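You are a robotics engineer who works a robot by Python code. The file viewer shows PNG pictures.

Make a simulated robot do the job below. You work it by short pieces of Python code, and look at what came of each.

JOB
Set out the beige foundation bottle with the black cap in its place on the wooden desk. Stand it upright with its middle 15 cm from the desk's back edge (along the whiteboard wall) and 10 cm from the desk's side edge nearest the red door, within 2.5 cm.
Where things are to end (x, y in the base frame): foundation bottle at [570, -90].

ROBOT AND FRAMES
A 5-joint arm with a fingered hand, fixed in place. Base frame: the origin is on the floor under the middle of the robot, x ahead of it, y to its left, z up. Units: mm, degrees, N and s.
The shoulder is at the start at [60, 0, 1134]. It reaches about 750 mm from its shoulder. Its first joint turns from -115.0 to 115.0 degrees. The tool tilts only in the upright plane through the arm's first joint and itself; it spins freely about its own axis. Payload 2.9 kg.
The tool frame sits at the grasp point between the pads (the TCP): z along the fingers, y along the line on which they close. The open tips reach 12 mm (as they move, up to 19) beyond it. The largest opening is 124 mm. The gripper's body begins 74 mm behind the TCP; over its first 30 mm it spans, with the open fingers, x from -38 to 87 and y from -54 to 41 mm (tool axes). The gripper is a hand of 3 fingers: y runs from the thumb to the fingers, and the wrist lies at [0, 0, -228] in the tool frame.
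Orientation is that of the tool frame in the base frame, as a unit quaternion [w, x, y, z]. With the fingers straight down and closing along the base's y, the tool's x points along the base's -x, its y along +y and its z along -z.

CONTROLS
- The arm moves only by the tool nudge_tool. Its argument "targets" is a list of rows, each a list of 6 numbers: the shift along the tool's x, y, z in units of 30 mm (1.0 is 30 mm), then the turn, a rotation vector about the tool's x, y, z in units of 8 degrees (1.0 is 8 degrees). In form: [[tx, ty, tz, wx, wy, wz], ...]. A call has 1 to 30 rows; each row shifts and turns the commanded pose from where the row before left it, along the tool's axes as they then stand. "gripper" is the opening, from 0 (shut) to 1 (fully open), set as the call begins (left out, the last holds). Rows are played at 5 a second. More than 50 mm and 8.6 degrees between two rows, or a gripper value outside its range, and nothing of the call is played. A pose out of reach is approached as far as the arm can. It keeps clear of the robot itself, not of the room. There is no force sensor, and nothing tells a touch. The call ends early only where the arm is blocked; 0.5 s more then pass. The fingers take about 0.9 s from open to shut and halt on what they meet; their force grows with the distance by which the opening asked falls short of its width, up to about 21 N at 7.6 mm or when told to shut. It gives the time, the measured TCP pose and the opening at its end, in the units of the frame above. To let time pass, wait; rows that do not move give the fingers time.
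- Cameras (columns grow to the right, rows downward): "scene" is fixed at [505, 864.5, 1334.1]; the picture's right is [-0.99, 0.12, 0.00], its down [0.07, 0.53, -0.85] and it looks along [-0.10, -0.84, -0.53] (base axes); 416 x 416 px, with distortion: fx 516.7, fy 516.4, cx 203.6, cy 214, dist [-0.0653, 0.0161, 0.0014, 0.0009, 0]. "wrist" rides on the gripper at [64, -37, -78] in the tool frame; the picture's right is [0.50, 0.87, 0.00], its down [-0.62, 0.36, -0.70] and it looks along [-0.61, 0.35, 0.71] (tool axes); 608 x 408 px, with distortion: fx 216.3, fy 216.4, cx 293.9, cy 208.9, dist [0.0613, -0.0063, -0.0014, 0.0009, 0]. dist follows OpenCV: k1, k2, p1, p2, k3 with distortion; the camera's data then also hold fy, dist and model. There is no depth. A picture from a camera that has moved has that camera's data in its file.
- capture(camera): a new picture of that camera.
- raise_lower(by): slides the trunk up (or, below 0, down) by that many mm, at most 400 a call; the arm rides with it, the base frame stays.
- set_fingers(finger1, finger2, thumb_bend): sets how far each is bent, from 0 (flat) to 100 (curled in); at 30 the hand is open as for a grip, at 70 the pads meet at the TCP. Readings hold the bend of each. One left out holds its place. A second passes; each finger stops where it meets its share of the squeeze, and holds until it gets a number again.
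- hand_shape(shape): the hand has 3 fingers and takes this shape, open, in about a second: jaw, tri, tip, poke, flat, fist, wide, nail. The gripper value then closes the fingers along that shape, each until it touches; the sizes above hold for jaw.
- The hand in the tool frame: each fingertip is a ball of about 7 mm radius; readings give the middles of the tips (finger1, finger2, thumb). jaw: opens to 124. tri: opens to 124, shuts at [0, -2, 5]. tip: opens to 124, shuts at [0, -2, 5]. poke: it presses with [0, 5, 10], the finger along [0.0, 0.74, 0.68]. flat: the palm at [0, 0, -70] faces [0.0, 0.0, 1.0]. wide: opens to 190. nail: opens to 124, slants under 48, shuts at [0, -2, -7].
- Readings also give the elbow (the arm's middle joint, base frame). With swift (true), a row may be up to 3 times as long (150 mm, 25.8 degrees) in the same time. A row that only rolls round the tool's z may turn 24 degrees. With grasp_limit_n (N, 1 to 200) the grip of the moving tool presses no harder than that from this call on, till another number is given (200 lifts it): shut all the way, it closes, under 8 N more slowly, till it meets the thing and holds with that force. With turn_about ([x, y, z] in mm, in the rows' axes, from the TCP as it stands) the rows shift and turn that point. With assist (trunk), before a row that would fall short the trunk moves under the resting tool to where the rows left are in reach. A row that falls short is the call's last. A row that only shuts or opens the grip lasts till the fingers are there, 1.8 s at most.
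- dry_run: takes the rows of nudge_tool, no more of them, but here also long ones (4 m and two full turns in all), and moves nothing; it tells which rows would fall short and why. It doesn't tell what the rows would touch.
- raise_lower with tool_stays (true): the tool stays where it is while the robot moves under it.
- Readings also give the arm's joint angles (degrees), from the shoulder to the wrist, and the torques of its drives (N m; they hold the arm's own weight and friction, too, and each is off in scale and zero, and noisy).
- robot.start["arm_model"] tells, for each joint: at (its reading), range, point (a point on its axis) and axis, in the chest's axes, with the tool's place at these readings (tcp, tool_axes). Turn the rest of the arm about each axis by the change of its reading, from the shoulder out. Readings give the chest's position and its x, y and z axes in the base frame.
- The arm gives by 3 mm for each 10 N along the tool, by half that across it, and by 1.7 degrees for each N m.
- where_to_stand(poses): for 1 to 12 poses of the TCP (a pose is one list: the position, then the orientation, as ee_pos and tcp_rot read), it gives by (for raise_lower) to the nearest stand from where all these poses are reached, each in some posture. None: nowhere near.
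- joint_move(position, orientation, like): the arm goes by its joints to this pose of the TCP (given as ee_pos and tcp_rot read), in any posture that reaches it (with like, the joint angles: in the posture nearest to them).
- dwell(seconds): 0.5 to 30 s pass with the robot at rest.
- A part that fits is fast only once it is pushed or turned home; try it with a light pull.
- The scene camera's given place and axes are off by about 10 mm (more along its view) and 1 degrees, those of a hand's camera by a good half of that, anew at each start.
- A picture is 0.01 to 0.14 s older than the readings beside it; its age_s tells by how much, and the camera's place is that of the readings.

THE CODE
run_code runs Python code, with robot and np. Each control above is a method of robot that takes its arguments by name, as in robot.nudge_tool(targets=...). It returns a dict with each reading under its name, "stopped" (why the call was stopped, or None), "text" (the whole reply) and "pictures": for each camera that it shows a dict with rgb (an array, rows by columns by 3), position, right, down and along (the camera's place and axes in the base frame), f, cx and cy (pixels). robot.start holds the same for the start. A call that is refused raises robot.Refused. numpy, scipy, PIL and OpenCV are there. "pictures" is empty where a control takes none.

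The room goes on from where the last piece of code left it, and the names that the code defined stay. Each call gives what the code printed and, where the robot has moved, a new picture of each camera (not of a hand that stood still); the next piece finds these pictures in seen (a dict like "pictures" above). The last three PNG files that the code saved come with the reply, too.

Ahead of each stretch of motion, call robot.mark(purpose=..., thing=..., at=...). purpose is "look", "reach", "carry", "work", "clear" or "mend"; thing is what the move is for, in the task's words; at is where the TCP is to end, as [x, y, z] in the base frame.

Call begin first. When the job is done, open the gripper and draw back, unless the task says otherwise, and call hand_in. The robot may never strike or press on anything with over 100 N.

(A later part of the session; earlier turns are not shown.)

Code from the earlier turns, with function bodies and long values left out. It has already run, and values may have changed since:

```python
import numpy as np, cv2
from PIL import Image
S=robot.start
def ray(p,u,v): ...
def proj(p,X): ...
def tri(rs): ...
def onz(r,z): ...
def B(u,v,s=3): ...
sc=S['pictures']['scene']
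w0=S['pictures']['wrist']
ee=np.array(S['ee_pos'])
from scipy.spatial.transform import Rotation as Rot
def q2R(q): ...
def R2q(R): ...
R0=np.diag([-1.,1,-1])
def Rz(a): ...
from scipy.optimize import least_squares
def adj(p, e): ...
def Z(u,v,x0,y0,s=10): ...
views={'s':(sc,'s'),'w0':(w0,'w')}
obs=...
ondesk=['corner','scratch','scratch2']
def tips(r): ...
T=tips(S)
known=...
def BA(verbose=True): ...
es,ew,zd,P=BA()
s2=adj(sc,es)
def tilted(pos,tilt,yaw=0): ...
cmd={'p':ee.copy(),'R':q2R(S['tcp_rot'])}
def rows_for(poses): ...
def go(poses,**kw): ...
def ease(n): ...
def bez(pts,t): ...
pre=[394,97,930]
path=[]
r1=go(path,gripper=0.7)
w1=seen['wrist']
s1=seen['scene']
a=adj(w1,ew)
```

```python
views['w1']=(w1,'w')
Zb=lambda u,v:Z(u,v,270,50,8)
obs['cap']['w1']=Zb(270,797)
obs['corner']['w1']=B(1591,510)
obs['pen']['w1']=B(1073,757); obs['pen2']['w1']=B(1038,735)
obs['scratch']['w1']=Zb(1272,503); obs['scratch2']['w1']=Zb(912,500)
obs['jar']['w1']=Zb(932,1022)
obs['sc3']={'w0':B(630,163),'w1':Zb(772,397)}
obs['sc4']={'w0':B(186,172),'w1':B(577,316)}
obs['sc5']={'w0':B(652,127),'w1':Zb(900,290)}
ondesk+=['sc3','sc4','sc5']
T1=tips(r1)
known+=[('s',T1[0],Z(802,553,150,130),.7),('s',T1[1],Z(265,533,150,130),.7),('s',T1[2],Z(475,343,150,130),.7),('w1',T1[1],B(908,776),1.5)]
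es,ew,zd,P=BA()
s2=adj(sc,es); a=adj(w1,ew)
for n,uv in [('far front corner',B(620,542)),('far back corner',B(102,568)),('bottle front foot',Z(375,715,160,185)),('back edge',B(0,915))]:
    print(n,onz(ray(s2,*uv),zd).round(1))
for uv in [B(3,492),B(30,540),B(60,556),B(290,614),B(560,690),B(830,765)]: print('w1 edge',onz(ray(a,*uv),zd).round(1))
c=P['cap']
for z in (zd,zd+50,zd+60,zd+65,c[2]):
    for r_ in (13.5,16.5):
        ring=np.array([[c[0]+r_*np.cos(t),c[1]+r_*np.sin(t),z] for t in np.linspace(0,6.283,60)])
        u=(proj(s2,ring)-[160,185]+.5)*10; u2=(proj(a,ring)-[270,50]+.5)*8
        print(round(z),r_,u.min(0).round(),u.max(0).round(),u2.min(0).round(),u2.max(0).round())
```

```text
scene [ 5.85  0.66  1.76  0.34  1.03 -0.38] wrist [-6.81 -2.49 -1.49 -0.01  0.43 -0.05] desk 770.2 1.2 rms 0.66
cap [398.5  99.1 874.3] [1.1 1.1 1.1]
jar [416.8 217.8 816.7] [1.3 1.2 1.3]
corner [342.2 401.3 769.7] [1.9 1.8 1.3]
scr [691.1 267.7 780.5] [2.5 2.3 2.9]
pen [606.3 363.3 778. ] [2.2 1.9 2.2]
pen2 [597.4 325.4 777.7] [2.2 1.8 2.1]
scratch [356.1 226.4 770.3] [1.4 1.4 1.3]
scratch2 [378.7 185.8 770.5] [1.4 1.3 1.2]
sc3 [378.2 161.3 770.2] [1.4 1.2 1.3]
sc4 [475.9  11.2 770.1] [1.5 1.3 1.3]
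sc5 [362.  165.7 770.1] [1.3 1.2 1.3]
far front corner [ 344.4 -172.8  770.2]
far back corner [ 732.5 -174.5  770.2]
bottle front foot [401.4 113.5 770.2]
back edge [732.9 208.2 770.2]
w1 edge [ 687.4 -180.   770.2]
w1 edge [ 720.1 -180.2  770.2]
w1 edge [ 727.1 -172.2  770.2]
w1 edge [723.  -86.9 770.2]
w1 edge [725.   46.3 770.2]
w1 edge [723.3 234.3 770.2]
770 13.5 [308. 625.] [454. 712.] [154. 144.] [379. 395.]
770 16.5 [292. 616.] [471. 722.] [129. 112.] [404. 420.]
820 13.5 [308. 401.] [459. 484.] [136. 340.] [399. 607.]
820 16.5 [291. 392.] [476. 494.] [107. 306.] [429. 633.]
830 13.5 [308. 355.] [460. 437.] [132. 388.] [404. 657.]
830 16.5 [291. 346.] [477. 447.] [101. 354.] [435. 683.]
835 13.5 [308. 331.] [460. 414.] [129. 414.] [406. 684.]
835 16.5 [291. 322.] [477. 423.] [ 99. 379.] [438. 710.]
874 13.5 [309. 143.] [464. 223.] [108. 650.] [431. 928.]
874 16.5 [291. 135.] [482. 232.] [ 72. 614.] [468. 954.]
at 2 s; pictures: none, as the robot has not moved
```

```python
grasp=np.array([398.0,98.7,821.0])
p0=cmd['p'].copy(); path=[]
for t in ease(7):
    p=bez([p0,[398,98.7,880],grasp],t); path.append((p,tilted(p,6,0)))
robot.mark(purpose='reach',thing='beige foundation bottle',at=list(grasp))
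r2=go(path,gripper=0.55)
w2=robot.capture(camera='wrist')['pictures']['wrist']; s_=robot.capture(camera='scene')['pictures']['scene']
Image.fromarray(w2['rgb']).resize((608*2,408*2),Image.LANCZOS).save('wrist_big.png')
Image.fromarray(s_['rgb'][160:290,150:260]).resize((1100,1300),Image.BICUBIC).save('a.png')
print((proj(adj(w2,ew),[P['cap'],[398.5,99.1,770]])+.5)*2-.5)
```

```text
t: 4.8
ee_pos: [396.7, 99.9, 821.1]
tcp_rot: [0.049, -0.001, 0.999, 0.014]
width: 67.3
shape: jaw
bend: [48.0, 48.0, 48.0]
fingertips: [[35.4, 20.9, 5.4], [-34.8, 19.5, 5.1], [-0.9, -40.6, 5.6]]
joint angles: [-16.2, 56.4, 0.0, 115.6, 0.0, 2.0, -73.9]
joint torques: [-1.1, -12.92, 1.0, -0.63, 0.05, -0.12, 0.06]
elbow: [311.6, 72.4, 1269.0]
joints allow a turn about the tool's z of: [240.0, -90.0]
trunk travel left (down, up): [-675.0, 315.0]
chest position: [1.3, 0.9, 1134.4]
chest axes: [[1.0, 0.0, -0.0008], [0.0, 1.0, -0.0016], [0.0008, 0.0016, 1.0]]
[[623.13180144 656.00311741]
 [613.91774077 297.8299858 ]]
at 5 s; pictures: scene, wrist, wrist_big.png, a.png
```

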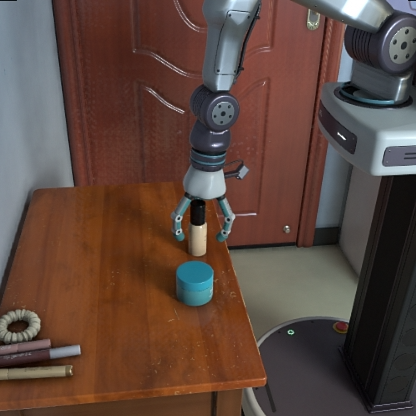

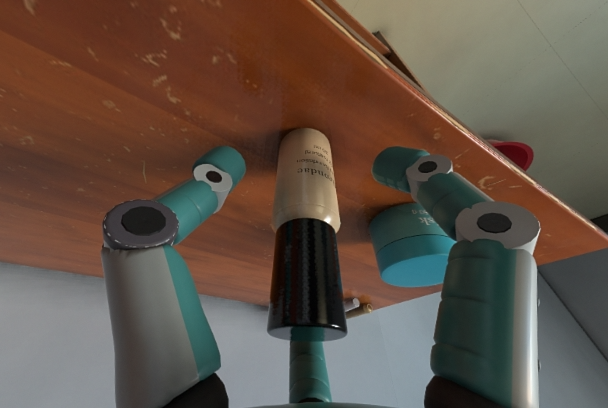

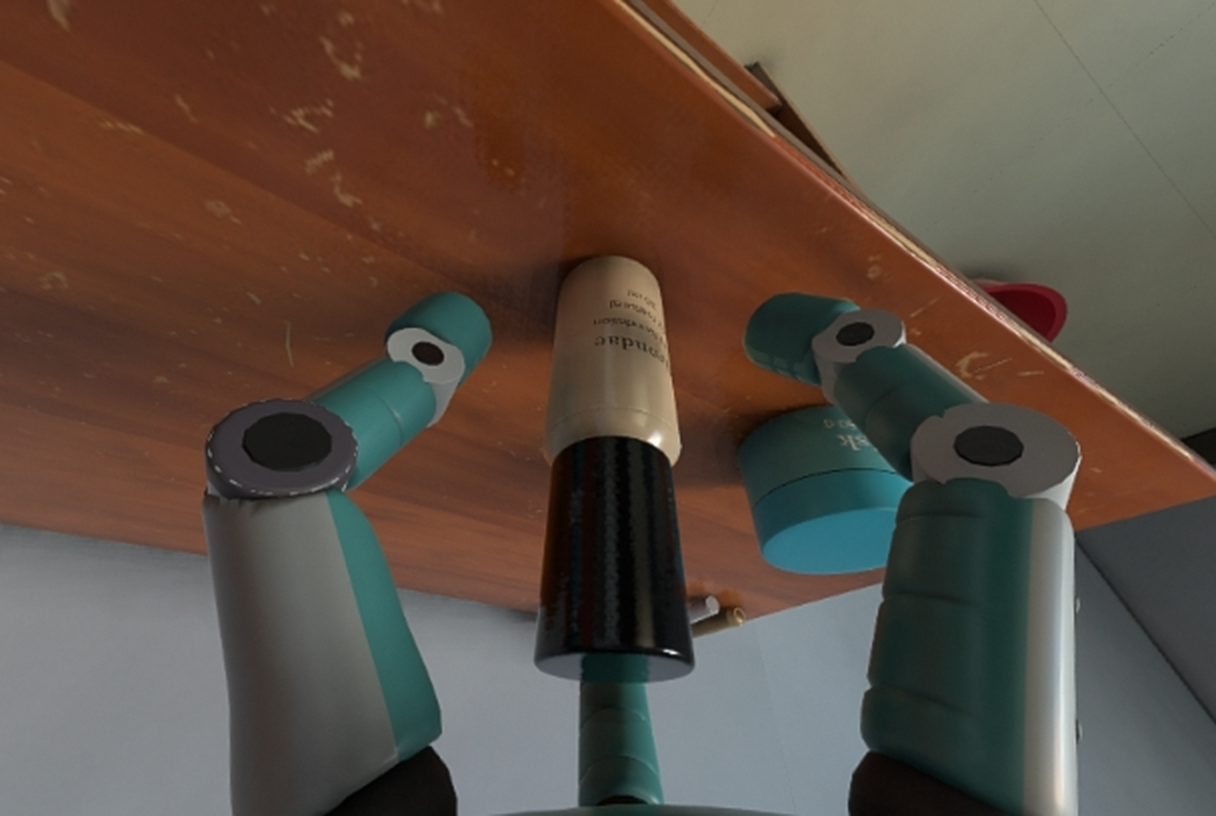

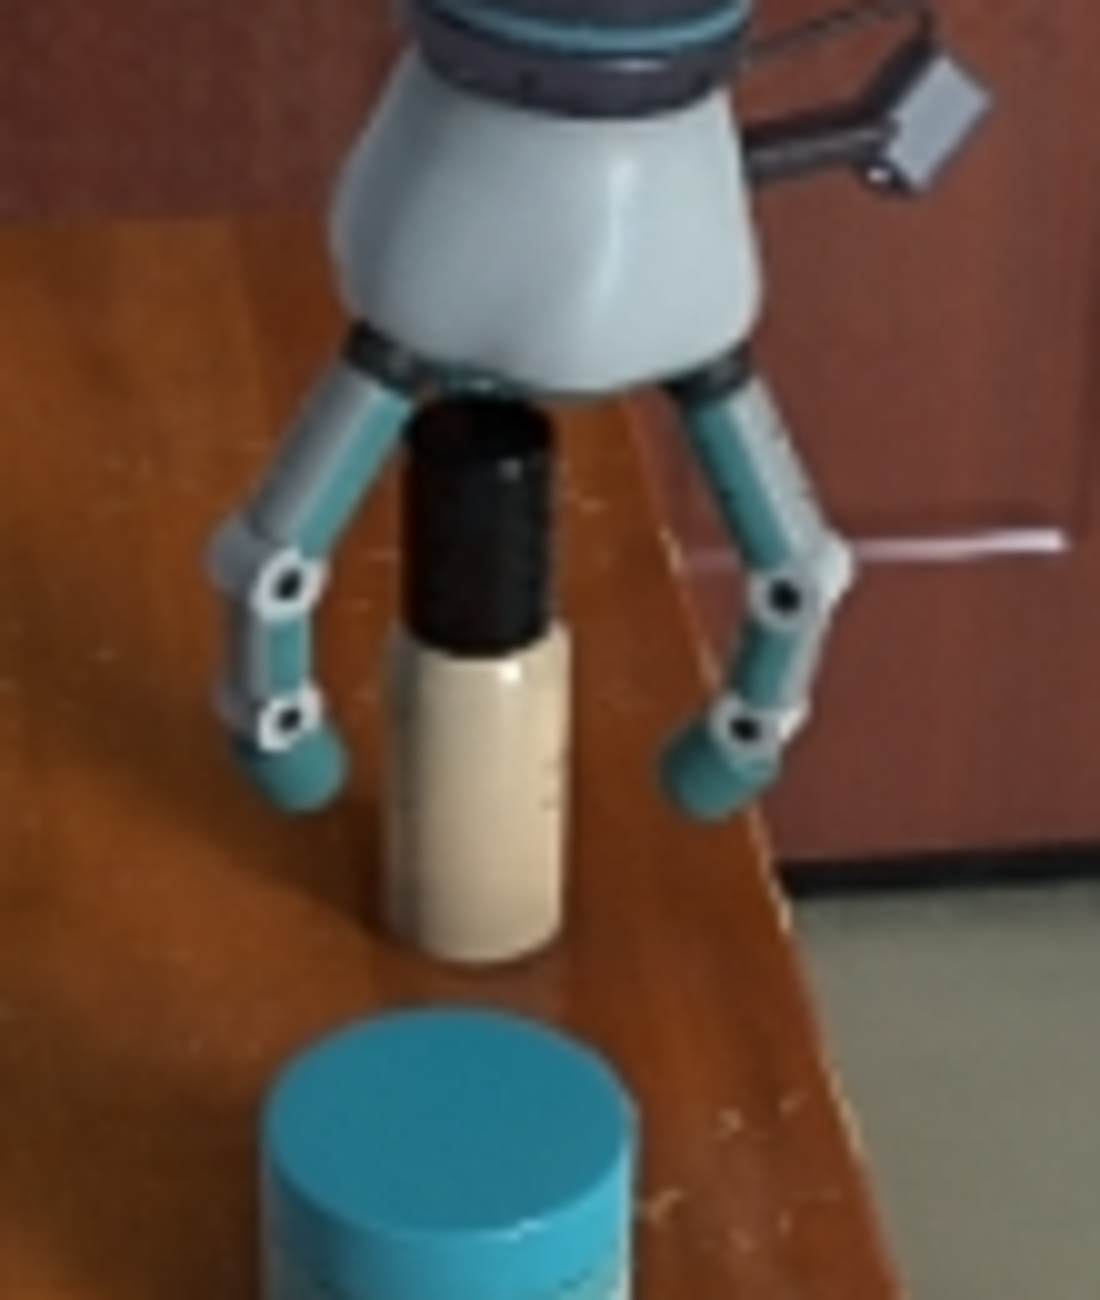

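```python
robot.mark(purpose='reach',thing='beige foundation bottle',at=list(grasp))
r3=robot.nudge_tool(targets=[[0,0,0,0,0,0]],gripper=0,grasp_limit_n=12)
print(r3['text'])
w3=robot.capture(camera='wrist')['pictures']['wrist']; s_=robot.capture(camera='scene')['pictures']['scene']
Image.fromarray(w3['rgb']).resize((608*2,408*2),Image.LANCZOS).save('wrist_big.png')
Image.fromarray(s_['rgb'][160:290,150:260]).resize((1100,1300),Image.BICUBIC).save('a.png')
```

```text
t: 6.9
ee_pos: [396.5, 100.0, 821.2]
tcp_rot: [0.049, -0.001, 0.999, 0.014]
width: 29.5
shape: jaw
bend: [61.0, 59.0, 61.0]
fingertips: [[18.3, 10.0, 5.3], [-21.1, 13.0, 5.2], [0.2, -21.4, 4.8]]
joint angles: [-16.2, 56.4, 0.0, 115.6, 0.0, 2.0, -73.9]
joint torques: [-1.08, -12.31, 1.35, -0.83, 0.06, -0.04, 0.07]
elbow: [310.1, 76.0, 1269.0]
joints allow a turn about the tool's z of: [240.0, -90.0]
trunk travel left (down, up): [-675.0, 315.0]
chest position: [1.2, 0.9, 1134.4]
chest axes: [[1.0, 0.0, -0.0007], [0.0, 1.0, -0.0016], [0.0007, 0.0016, 1.0]]
at 7 s; pictures: scene, wrist, wrist_big.png, a.png
```

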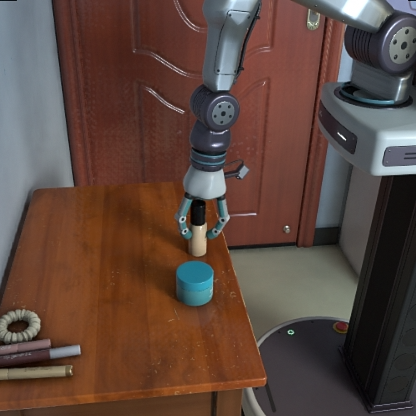

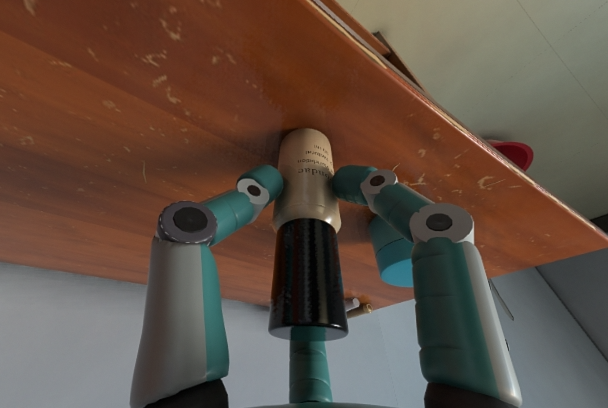

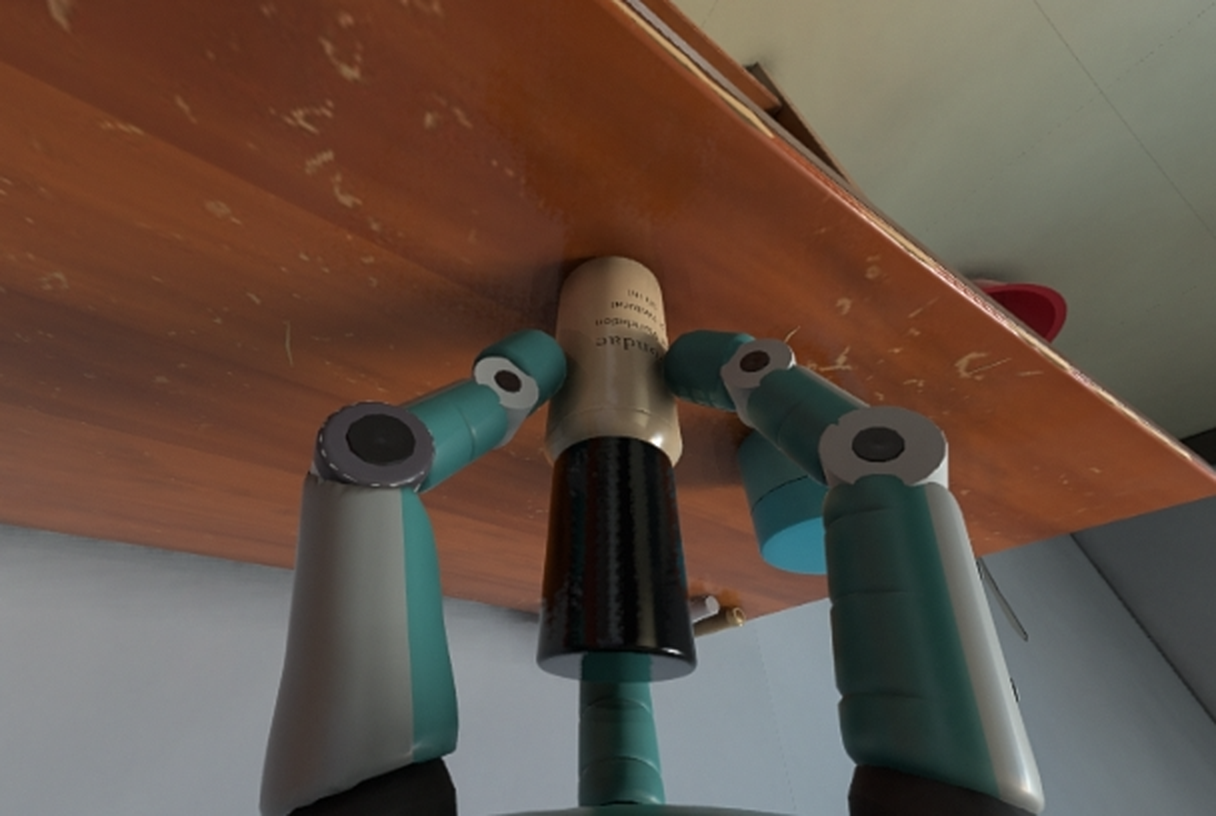

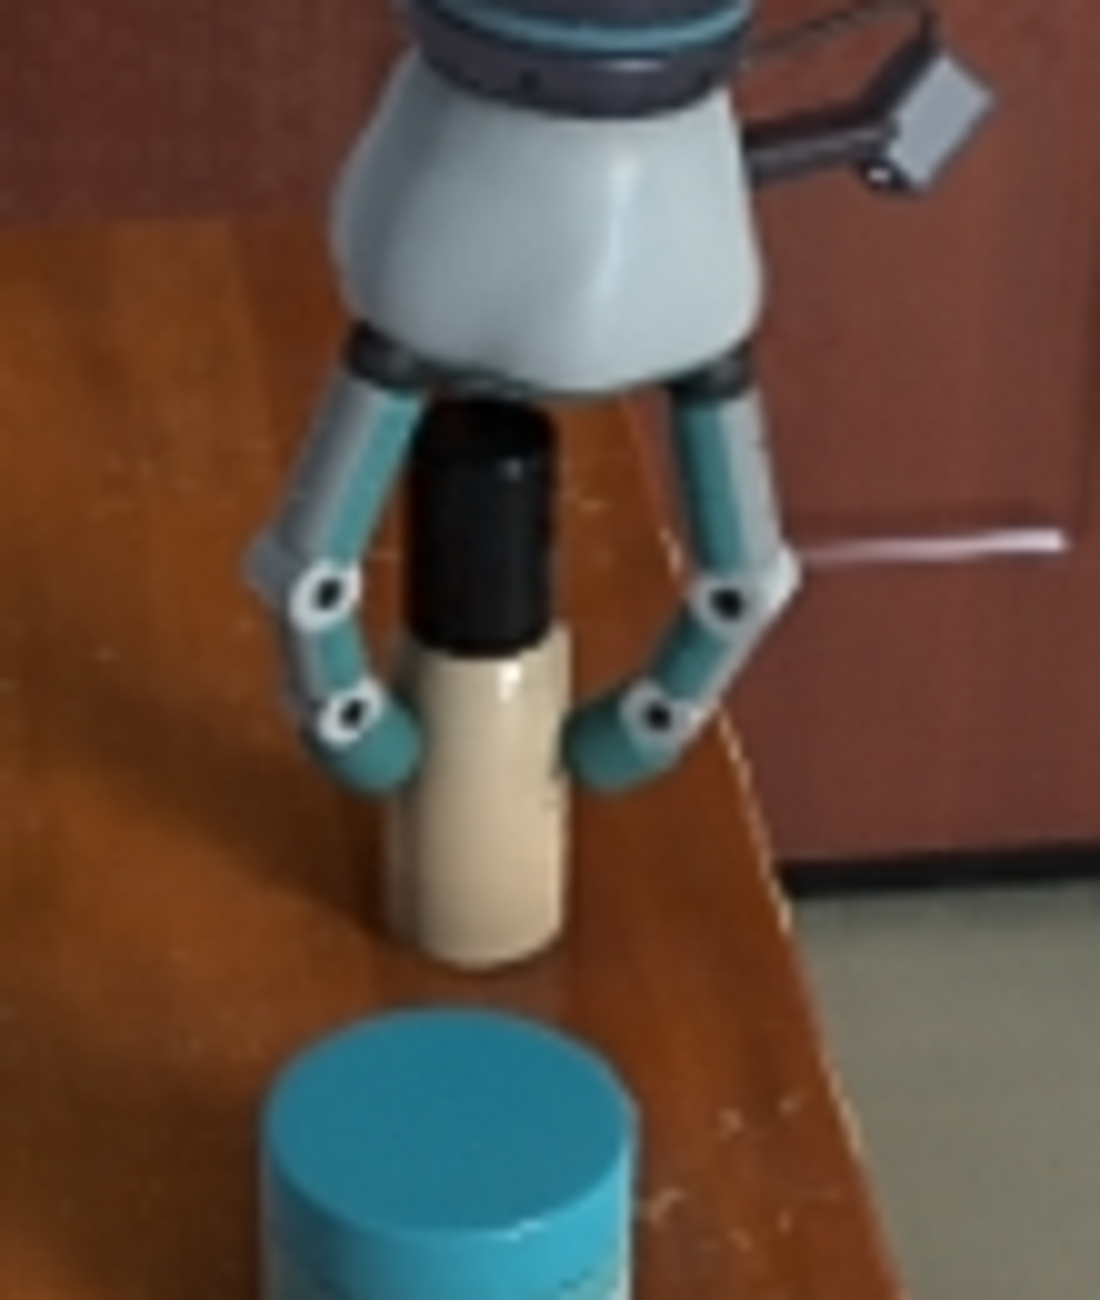

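```python
azf=lambda p:np.degrees(np.arctan2(p[1]-1,p[0]-61))
az0=azf(grasp)
hold=lambda p:(np.array(p,float),tilted(p,6,azf(p)-az0))
above=np.array([568.5,-89.5,839.])
path=[hold(bez([grasp,grasp+[0,0,55],grasp+[20,-22,60],above+[-20,22,40],above+[0,0,35],above],t)) for t in ease(16)]
print(np.array([p for p,R in path]).round())
dr=robot.dry_run(targets=rows_for(path+[hold(above-[0,0,20])]))['text']; print(dr)
if dr.startswith('every'):
    robot.mark(purpose='carry',thing='beige foundation bottle',at=[568.5,-89.5,821])
    r4=go(path)
    w4=robot.capture(camera='wrist')['pictures']['wrist']; s4=robot.capture(camera='scene')['pictures']['scene']
    Image.fromarray(w4['rgb']).resize((608*2,408*2),Image.LANCZOS).save('wrist_big.png')
    Image.fromarray(s4['rgb'][110:240,10:170]).resize((1280,1040),Image.BICUBIC).save('a.png')
```

```text
[[398.  99. 824.]
 [398.  98. 831.]
 [400.  97. 841.]
 [404.  92. 852.]
 [414.  81. 862.]
 [431.  62. 869.]
 [455.  36. 874.]
 [483.   5. 875.]
 [511. -26. 874.]
 [535. -53. 871.]
 [552. -71. 866.]
 [562. -82. 859.]
 [567. -87. 852.]
 [568. -89. 845.]
 [568. -89. 841.]
 [568. -90. 839.]]
every row is in reach
fingertips at the last pose, as now bent (base frame): [[558.0, -72.0, 813.0], [593.0, -88.0, 817.0], [560.0, -108.0, 814.0]]
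t: 10.6
ee_pos: [568.3, -90.4, 839.9]
tcp_rot: [0.053, 0.225, 0.973, 0.002]
width: 29.5
shape: jaw
bend: [62.0, 60.0, 61.0]
fingertips: [[17.3, 10.0, 3.9], [-18.7, 11.1, 4.2], [0.5, -18.9, 4.3]]
joint angles: [10.0, 74.6, 0.0, 53.3, 0.0, 45.9, -74.1]
joint torques: [-1.7, -16.41, 1.12, -2.45, 0.03, -0.09, 0.15]
elbow: [347.7, -50.3, 1181.7]
joints allow a turn about the tool's z of: [240.0, -90.0]
trunk travel left (down, up): [-675.0, 315.0]
chest position: [1.7, 0.2, 1133.6]
chest axes: [[1.0, 0.0, -0.0014], [0.0, 1.0, -0.0007], [0.0014, 0.0007, 1.0]]
at 11 s; pictures: scene, wrist, wrist_big.png, a.png
```

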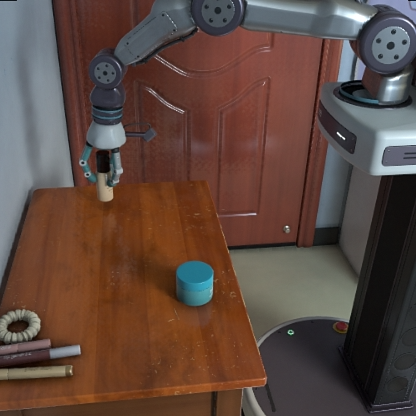

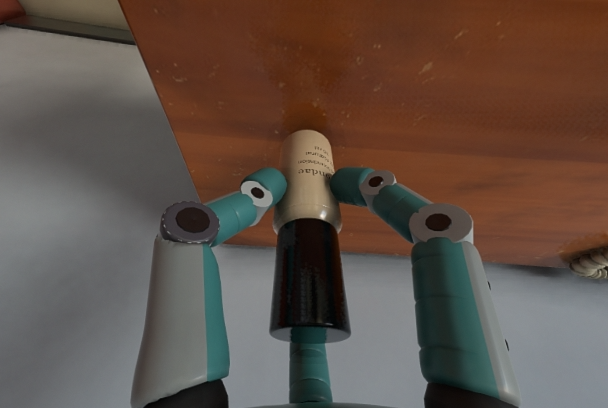

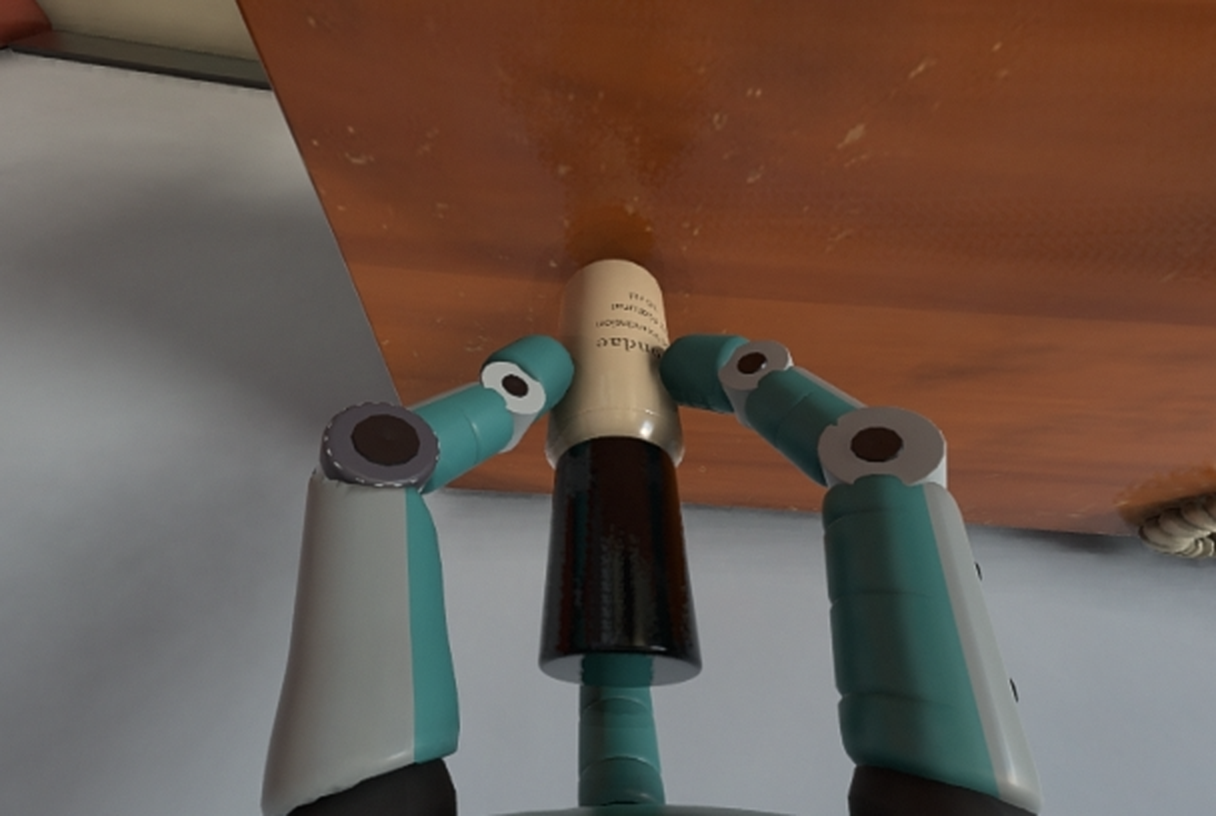

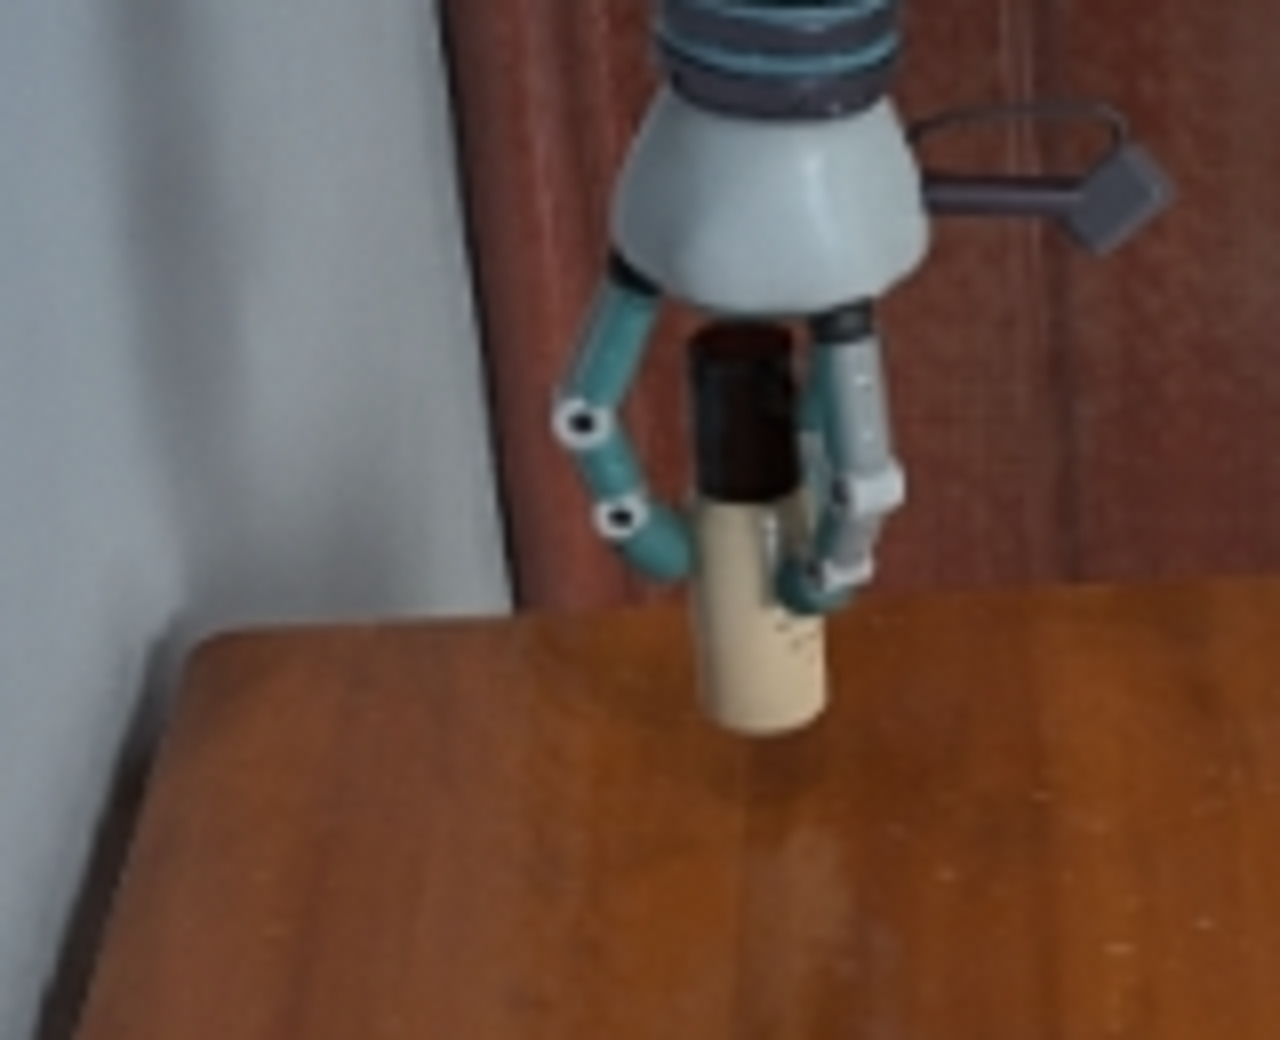

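```python
a=adj(w4,ew)
for uv in [(238,2),(272,90),(318,195),(362,305),(400,400)]: print('side',onz(ray(a,*B(*uv,2)),zd).round(1),onz(ray(w4,*B(*uv,2)),zd).round(1))
for uv in [(450,488),(540,494),(700,505),(815,512),(980,526),(1100,533)]: print('back',onz(ray(a,*B(*uv,2)),zd).round(1),onz(ray(w4,*B(*uv,2)),zd).round(1))
p4=np.array(r4['ee_pos']); R4=q2R(r4['tcp_rot']); p3=np.array(r3['ee_pos']); R3=q2R(r3['tcp_rot'])
for X in ([398.5,99.1,770.2],[398.5,99.1,874.3]):
    Y=p4+R4@R3.T@(np.array(X)-p3); print(Y.round(1),(proj(s2,Y)[0]-[10,110]+.5)*8)
```

```text
side [ 513.6 -181.3  770.2] [ 515.6 -175.7  770.2]
side [ 529.5 -182.   770.2] [ 531.6 -176.6  770.2]
side [ 555.  -181.4  770.2] [ 557.3 -176.1  770.2]
side [ 595.  -181.8  770.2] [ 597.7 -176.8  770.2]
side [ 649.6 -182.   770.2] [ 652.7 -177.3  770.2]
back [ 732.  -172.3  770.2] [ 735.8 -168.   770.2]
back [ 733.4 -115.7  770.2] [ 737.2 -111.   770.2]
back [735.4 -11.4 770.2] [739.1  -6.2 770.2]
back [734.8  63.5 770.2] [738.4  68.5 770.2]
back [738.2 171.  770.2] [741.8 175.3 770.2]
back [736.3 243.6 770.2] [739.7 247.  770.2]
[569.9 -92.2 788.9] [768.00685507 692.03613608]
[569.5 -92.  893. ] [735.06950103 331.18120742]
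at 11 s; pictures: none, as the robot has not moved
```

```python
views['w4']=(w4,'w'); views['w2']=(w2,'w')
side=[('w4',B(*uv,2)) for uv in [(238,2),(272,90),(318,195),(362,305),(400,400)]]+[('s',Z(*uv,10,110,8)) for uv in [(250,630),(500,617),(900,593),(1270,574)]]+[('s',B(600,542)),('w1',B(3,492))]
back=[('w4',B(*uv,2)) for uv in [(540,494),(700,505),(815,512),(980,526)]]+[('s',Z(*uv,10,110,8)) for uv in [(180,680),(125,880),(72,1035)]]+[('s',B(0,915))]+[('w1',B(*uv)) for uv in [(290,614),(560,690),(830,765)]]+[('w2',B(*uv,2)) for uv in [(2,523),(200,553),(400,590),(530,614)]]+[('w0',B(*uv)) for uv in [(2,510),(320,608),(600,692)]]
obs['cap']['w2']=B(614,661,2); obs['sc4']['w2']=B(289,343,2); obs['scratch']['w2']=B(972,364,2)
T4=tips(r4); known+=[('s',T4[1],Z(670,553,10,110,8),.9),('s',T4[0],Z(803,587,10,110,8),.9)]
names=list(obs); X0=[P[n] for n in names]
def f(x):
    E={'s':x[:6],'w':x[6:12]}; z=x[12]; ys,xb,th=x[13:16]; Pp=x[16:].reshape(-1,3)
    V={k:adj(p,E[c]) for k,(p,c) in views.items()}
    r=[x[:6]/[7,7,12,.8,.8,.8],x[6:12]/[4,4,6,.5,.5,.5]]
    for n,X in zip(names,Pp):
        for v,uv in obs[n].items(): r.append((proj(V[v],X)[0]-uv)/.8)
        if n in ondesk: r.append([(X[2]-z)/.7])
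    for v,X,uv,s in known: r.append((proj(V[v],X)[0]-uv)/s)
    for L,A,D in ((side,np.array([570,ys,z]),np.array([np.cos(th),np.sin(th),0])),(back,np.array([xb,-90,z]),np.array([-np.sin(th),np.cos(th),0]))):
        for v,uv in L:
            o,d=ray(V[v],*uv); n_=np.cross(A-o,D); n_/=np.linalg.norm(n_); r.append([n_@d*V[v]['f']/1.0])
    return np.concatenate(r)
s=least_squares(f,np.r_[es,ew,zd,-182,730,0,np.ravel(X0)],loss='soft_l1')
sd=np.sqrt(np.diag(np.linalg.inv(s.jac.T@s.jac)))
print(s.x[:12].round(2),'desk z, side y, back x',s.x[12:15].round(1),sd[12:15].round(1),np.degrees(s.x[15]),np.sqrt(np.mean(s.fun**2)),s.x[16:19])
es2,ew2,zd2=s.x[:6],s.x[6:12],s.x[12]; side_y,back_x=s.x[13:15]
```

```text
[ 6.97  1.97  3.08  0.49  0.92 -0.05 -5.96 -2.89 -1.54 -0.15  0.05 -0.21] desk z, side y, back x [ 770.1 -182.3  733.7] [1.1 1.1 1.9] -0.3148235706108123 0.6876657606775115 [398.84032654  98.10777866 874.96281455]
at 11 s; pictures: none, as the robot has not moved
```

```python
place=np.array([573.5,-85.0,819.0])
p0=cmd['p'].copy()
path=[hold(bez([p0,place+[0,0,12],place+[0,0,6],place],t)) for t in ease(7)]
dr=robot.dry_run(targets=rows_for(path))['text']; print(dr)
if dr.startswith('every'):
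    robot.mark(purpose='carry',thing='beige foundation bottle',at=list(place))
    r5=go(path)
    w5=robot.capture(camera='wrist')['pictures']['wrist']; s5=robot.capture(camera='scene')['pictures']['scene']
    Image.fromarray(w5['rgb']).resize((608*2,408*2),Image.LANCZOS).save('wrist_big.png')
    Image.fromarray(s5['rgb'][110:240,10:170]).resize((1280,1040),Image.BICUBIC).save('a.png')
```

```text
every row is in reach
fingertips at the last pose, as now bent (base frame): [[563.0, -68.0, 815.0], [596.0, -83.0, 818.0], [566.0, -102.0, 815.0]]
t: 12.5
ee_pos: [574.9, -86.1, 821.4]
tcp_rot: [0.053, 0.221, 0.974, 0.003]
width: 29.5
shape: jaw
bend: [62.0, 60.0, 61.0]
fingertips: [[17.3, 10.0, 3.9], [-18.7, 11.1, 4.2], [0.5, -18.9, 4.3]]
joint angles: [9.5, 79.4, 0.0, 46.8, 0.0, 47.6, -74.0]
joint torques: [-1.74, -13.19, 1.14, -1.65, 0.07, 0.17, 0.1]
elbow: [348.2, -44.7, 1157.6]
joints allow a turn about the tool's z of: [240.0, -90.0]
trunk travel left (down, up): [-675.0, 315.0]
chest position: [1.2, 0.2, 1133.7]
chest axes: [[1.0, 0.0, -0.001], [0.0, 1.0, -0.0007], [0.001, 0.0007, 1.0]]
at 12 s; pictures: scene, wrist, wrist_big.png, a.png
```

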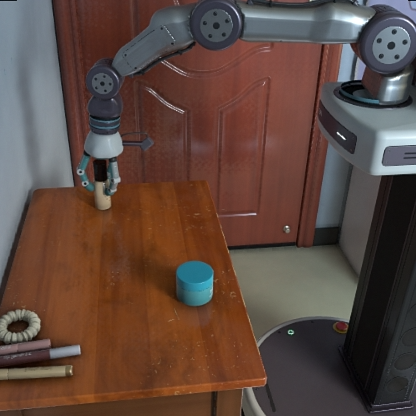

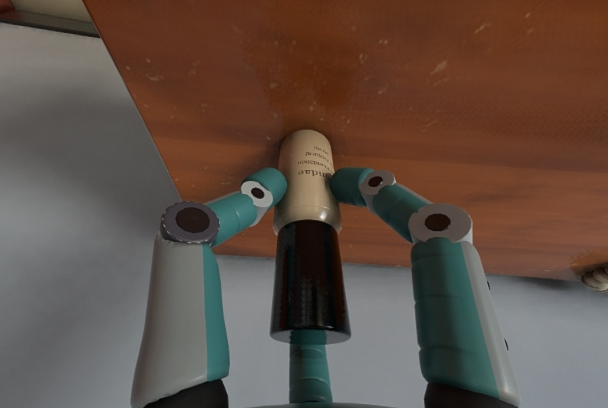

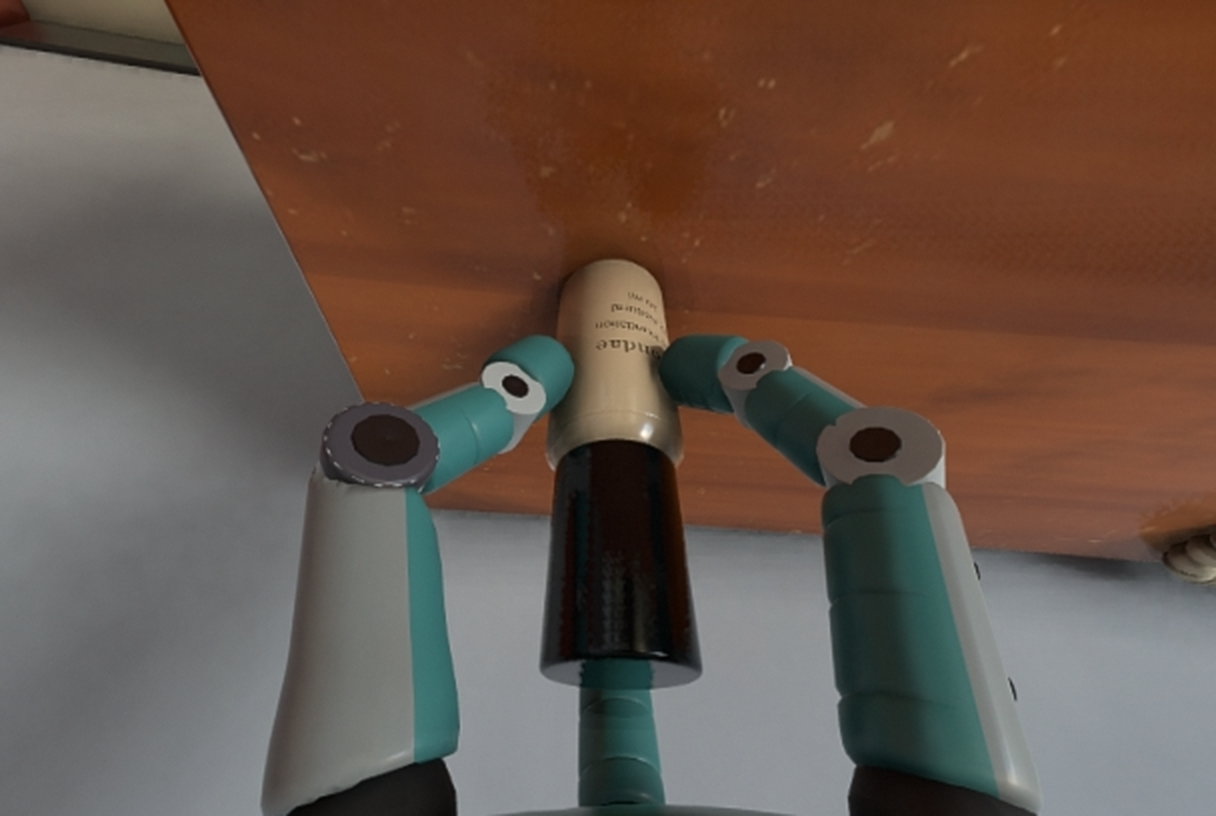

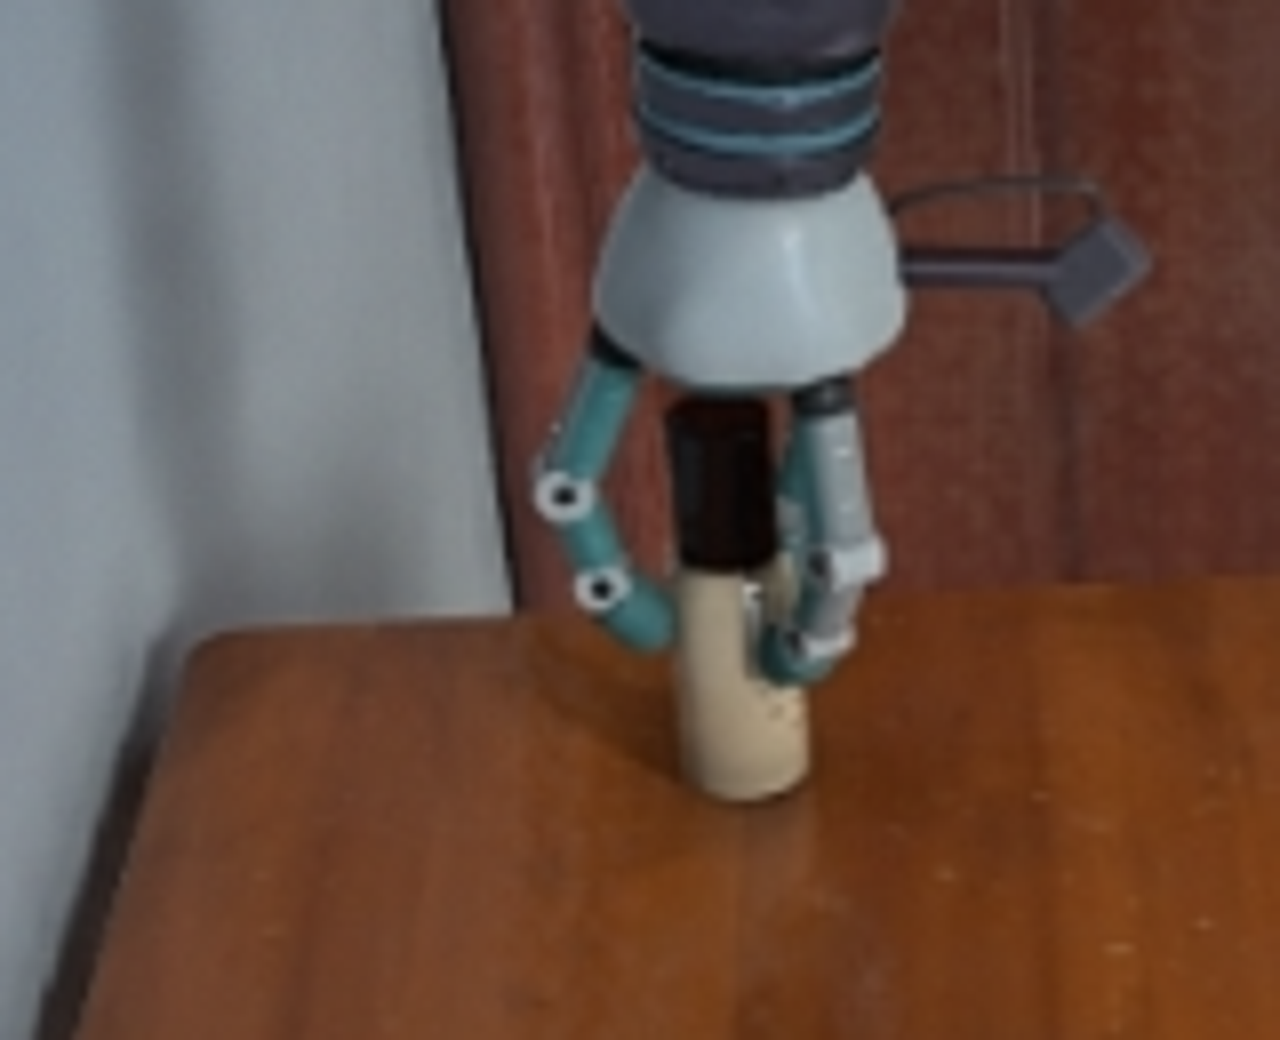

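```python
end=np.array([520.,-77,965])
p0=cmd['p'].copy()
path=[hold(bez([p0,p0+[0,0,80],p0+[0,0,135],end],t)) for t in ease(9)]
print(np.array([p for p,R in path]).round())
robot.mark(purpose='clear',thing='beige foundation bottle',at=list(end))
r6=robot.nudge_tool(targets=[[0,0,0,0,0,0]],gripper=0.75)
print(r6['width'],r6['fingertips'],r6['ee_pos'])
if r6['width']>70:
    r7=go(path,gripper=1.0)
w7=robot.capture(camera='wrist')['pictures']['wrist']; s7=robot.capture(camera='scene')['pictures']['scene']
Image.fromarray(w7['rgb']).resize((608*2,408*2),Image.LANCZOS).save('wrist_big.png')
Image.fromarray(s7['rgb'][110:240,10:170]).resize((1280,1040),Image.BICUBIC).save('a.png')
```

```text
[[573. -85. 826.]
 [573. -85. 846.]
 [573. -85. 874.]
 [570. -84. 904.]
 [563. -83. 930.]
 [551. -82. 949.]
 [537. -79. 959.]
 [525. -78. 964.]
 [520. -77. 965.]]
90.0 [[45.1, 26.1, 5.5], [-46.2, 26.4, 6.0], [0.3, -52.5, 4.2]] [574.5, -86.2, 819.9]
t: 16.1
ee_pos: [520.4, -77.7, 964.7]
tcp_rot: [0.054, 0.22, 0.974, 0.002]
width: 123.4
shape: jaw
bend: [30.0, 29.0, 30.0]
fingertips: [[59.8, 33.9, 5.2], [-60.2, 34.7, 4.9], [-0.3, -69.1, 4.9]]
joint angles: [9.7, 48.6, 0.0, 79.0, 0.0, 46.2, -74.1]
joint torques: [-1.4, -13.02, 0.91, -2.11, 0.03, -0.02, 0.09]
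elbow: [301.9, -42.7, 1306.3]
joints allow a turn about the tool's z of: [240.0, -90.0]
trunk travel left (down, up): [-675.0, 315.0]
chest position: [1.6, 0.2, 1134.3]
chest axes: [[1.0, 0.0, -0.0009], [0.0, 1.0, -0.0008], [0.0009, 0.0008, 1.0]]
at 16 s; pictures: scene, wrist, wrist_big.png, a.png
```

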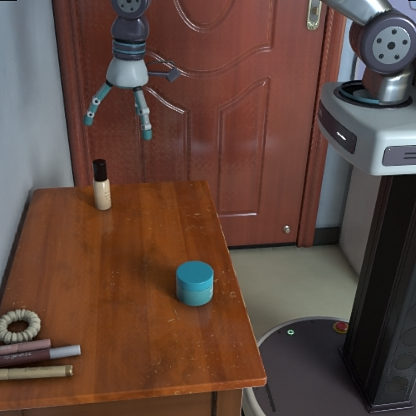

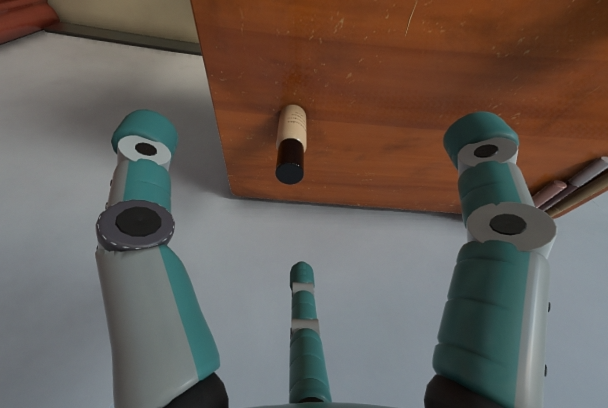

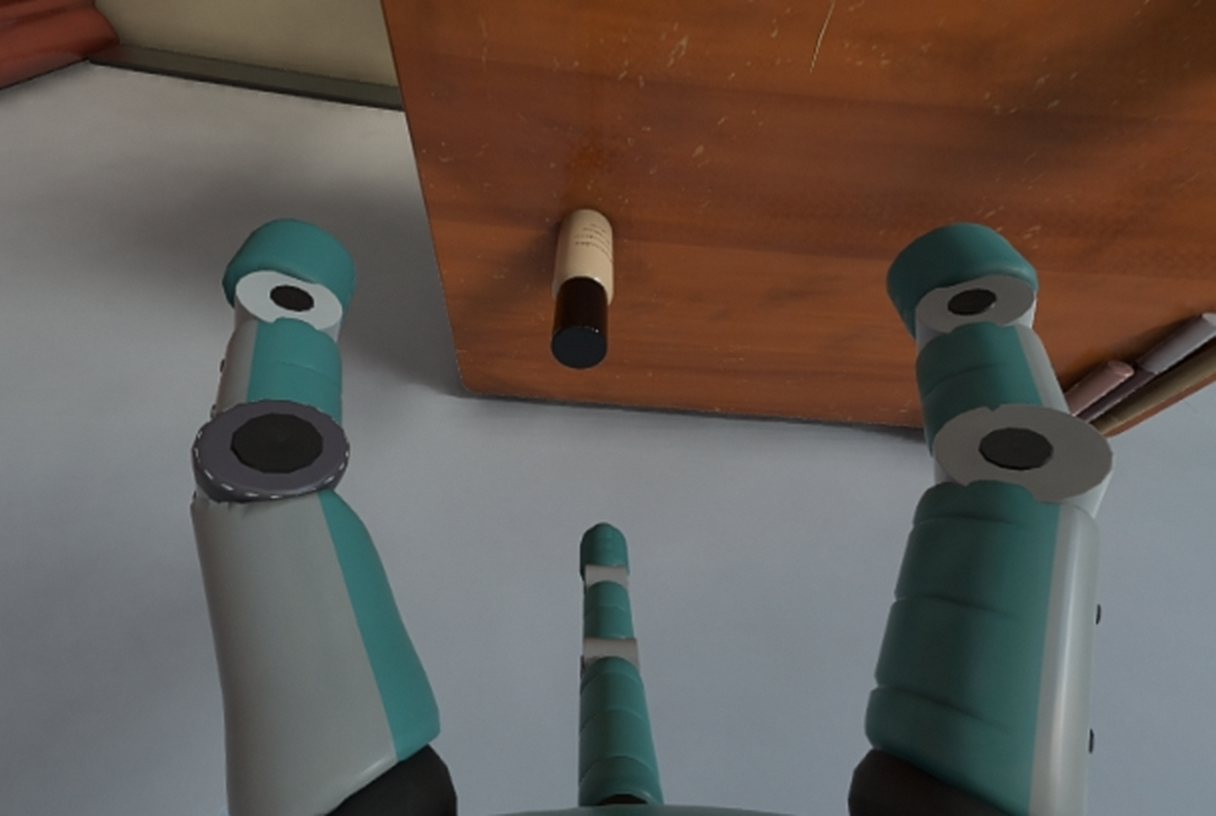

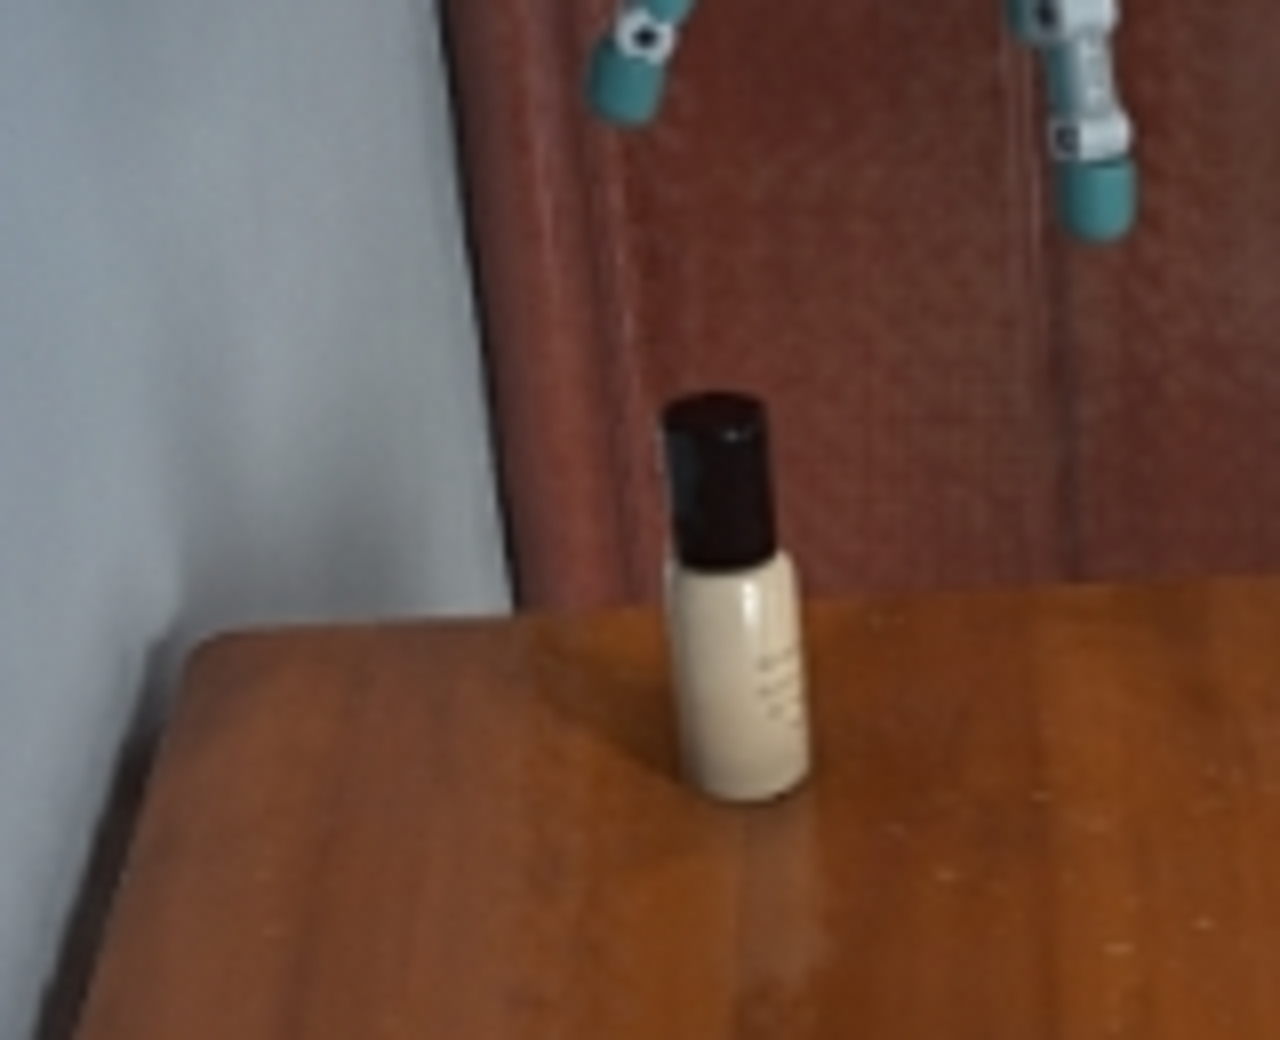

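```python
a=adj(w7,ew2); s_=adj(s7,es2)
X,e=tri([ray(a,*B(579,346,2)),ray(s_,*Z(714,416,10,110,8))]); print(X.round(1),e)
sy=np.mean([onz(ray(a,*B(*uv,2)),zd2)[1] for uv in [(405,112),(430,235),(455,350)]])
bx=np.mean([onz(ray(a,*B(*uv,2)),zd2)[0] for uv in [(500,397),(600,404),(700,412)]])
print('to back',bx-X[0],'to side',X[1]-sy,'from (570,-90)',np.hypot(X[0]-570,X[1]+90))
```

```text
[576.  -86.5 875.1] [0.1, 0.1]
to back 160.52843147976387 to side 97.72313162767507 from (570,-90) 6.943263468237288
at 16 s; pictures: none, as the robot has not moved
```

Request:
hand_in()

```text
Handed in.
```

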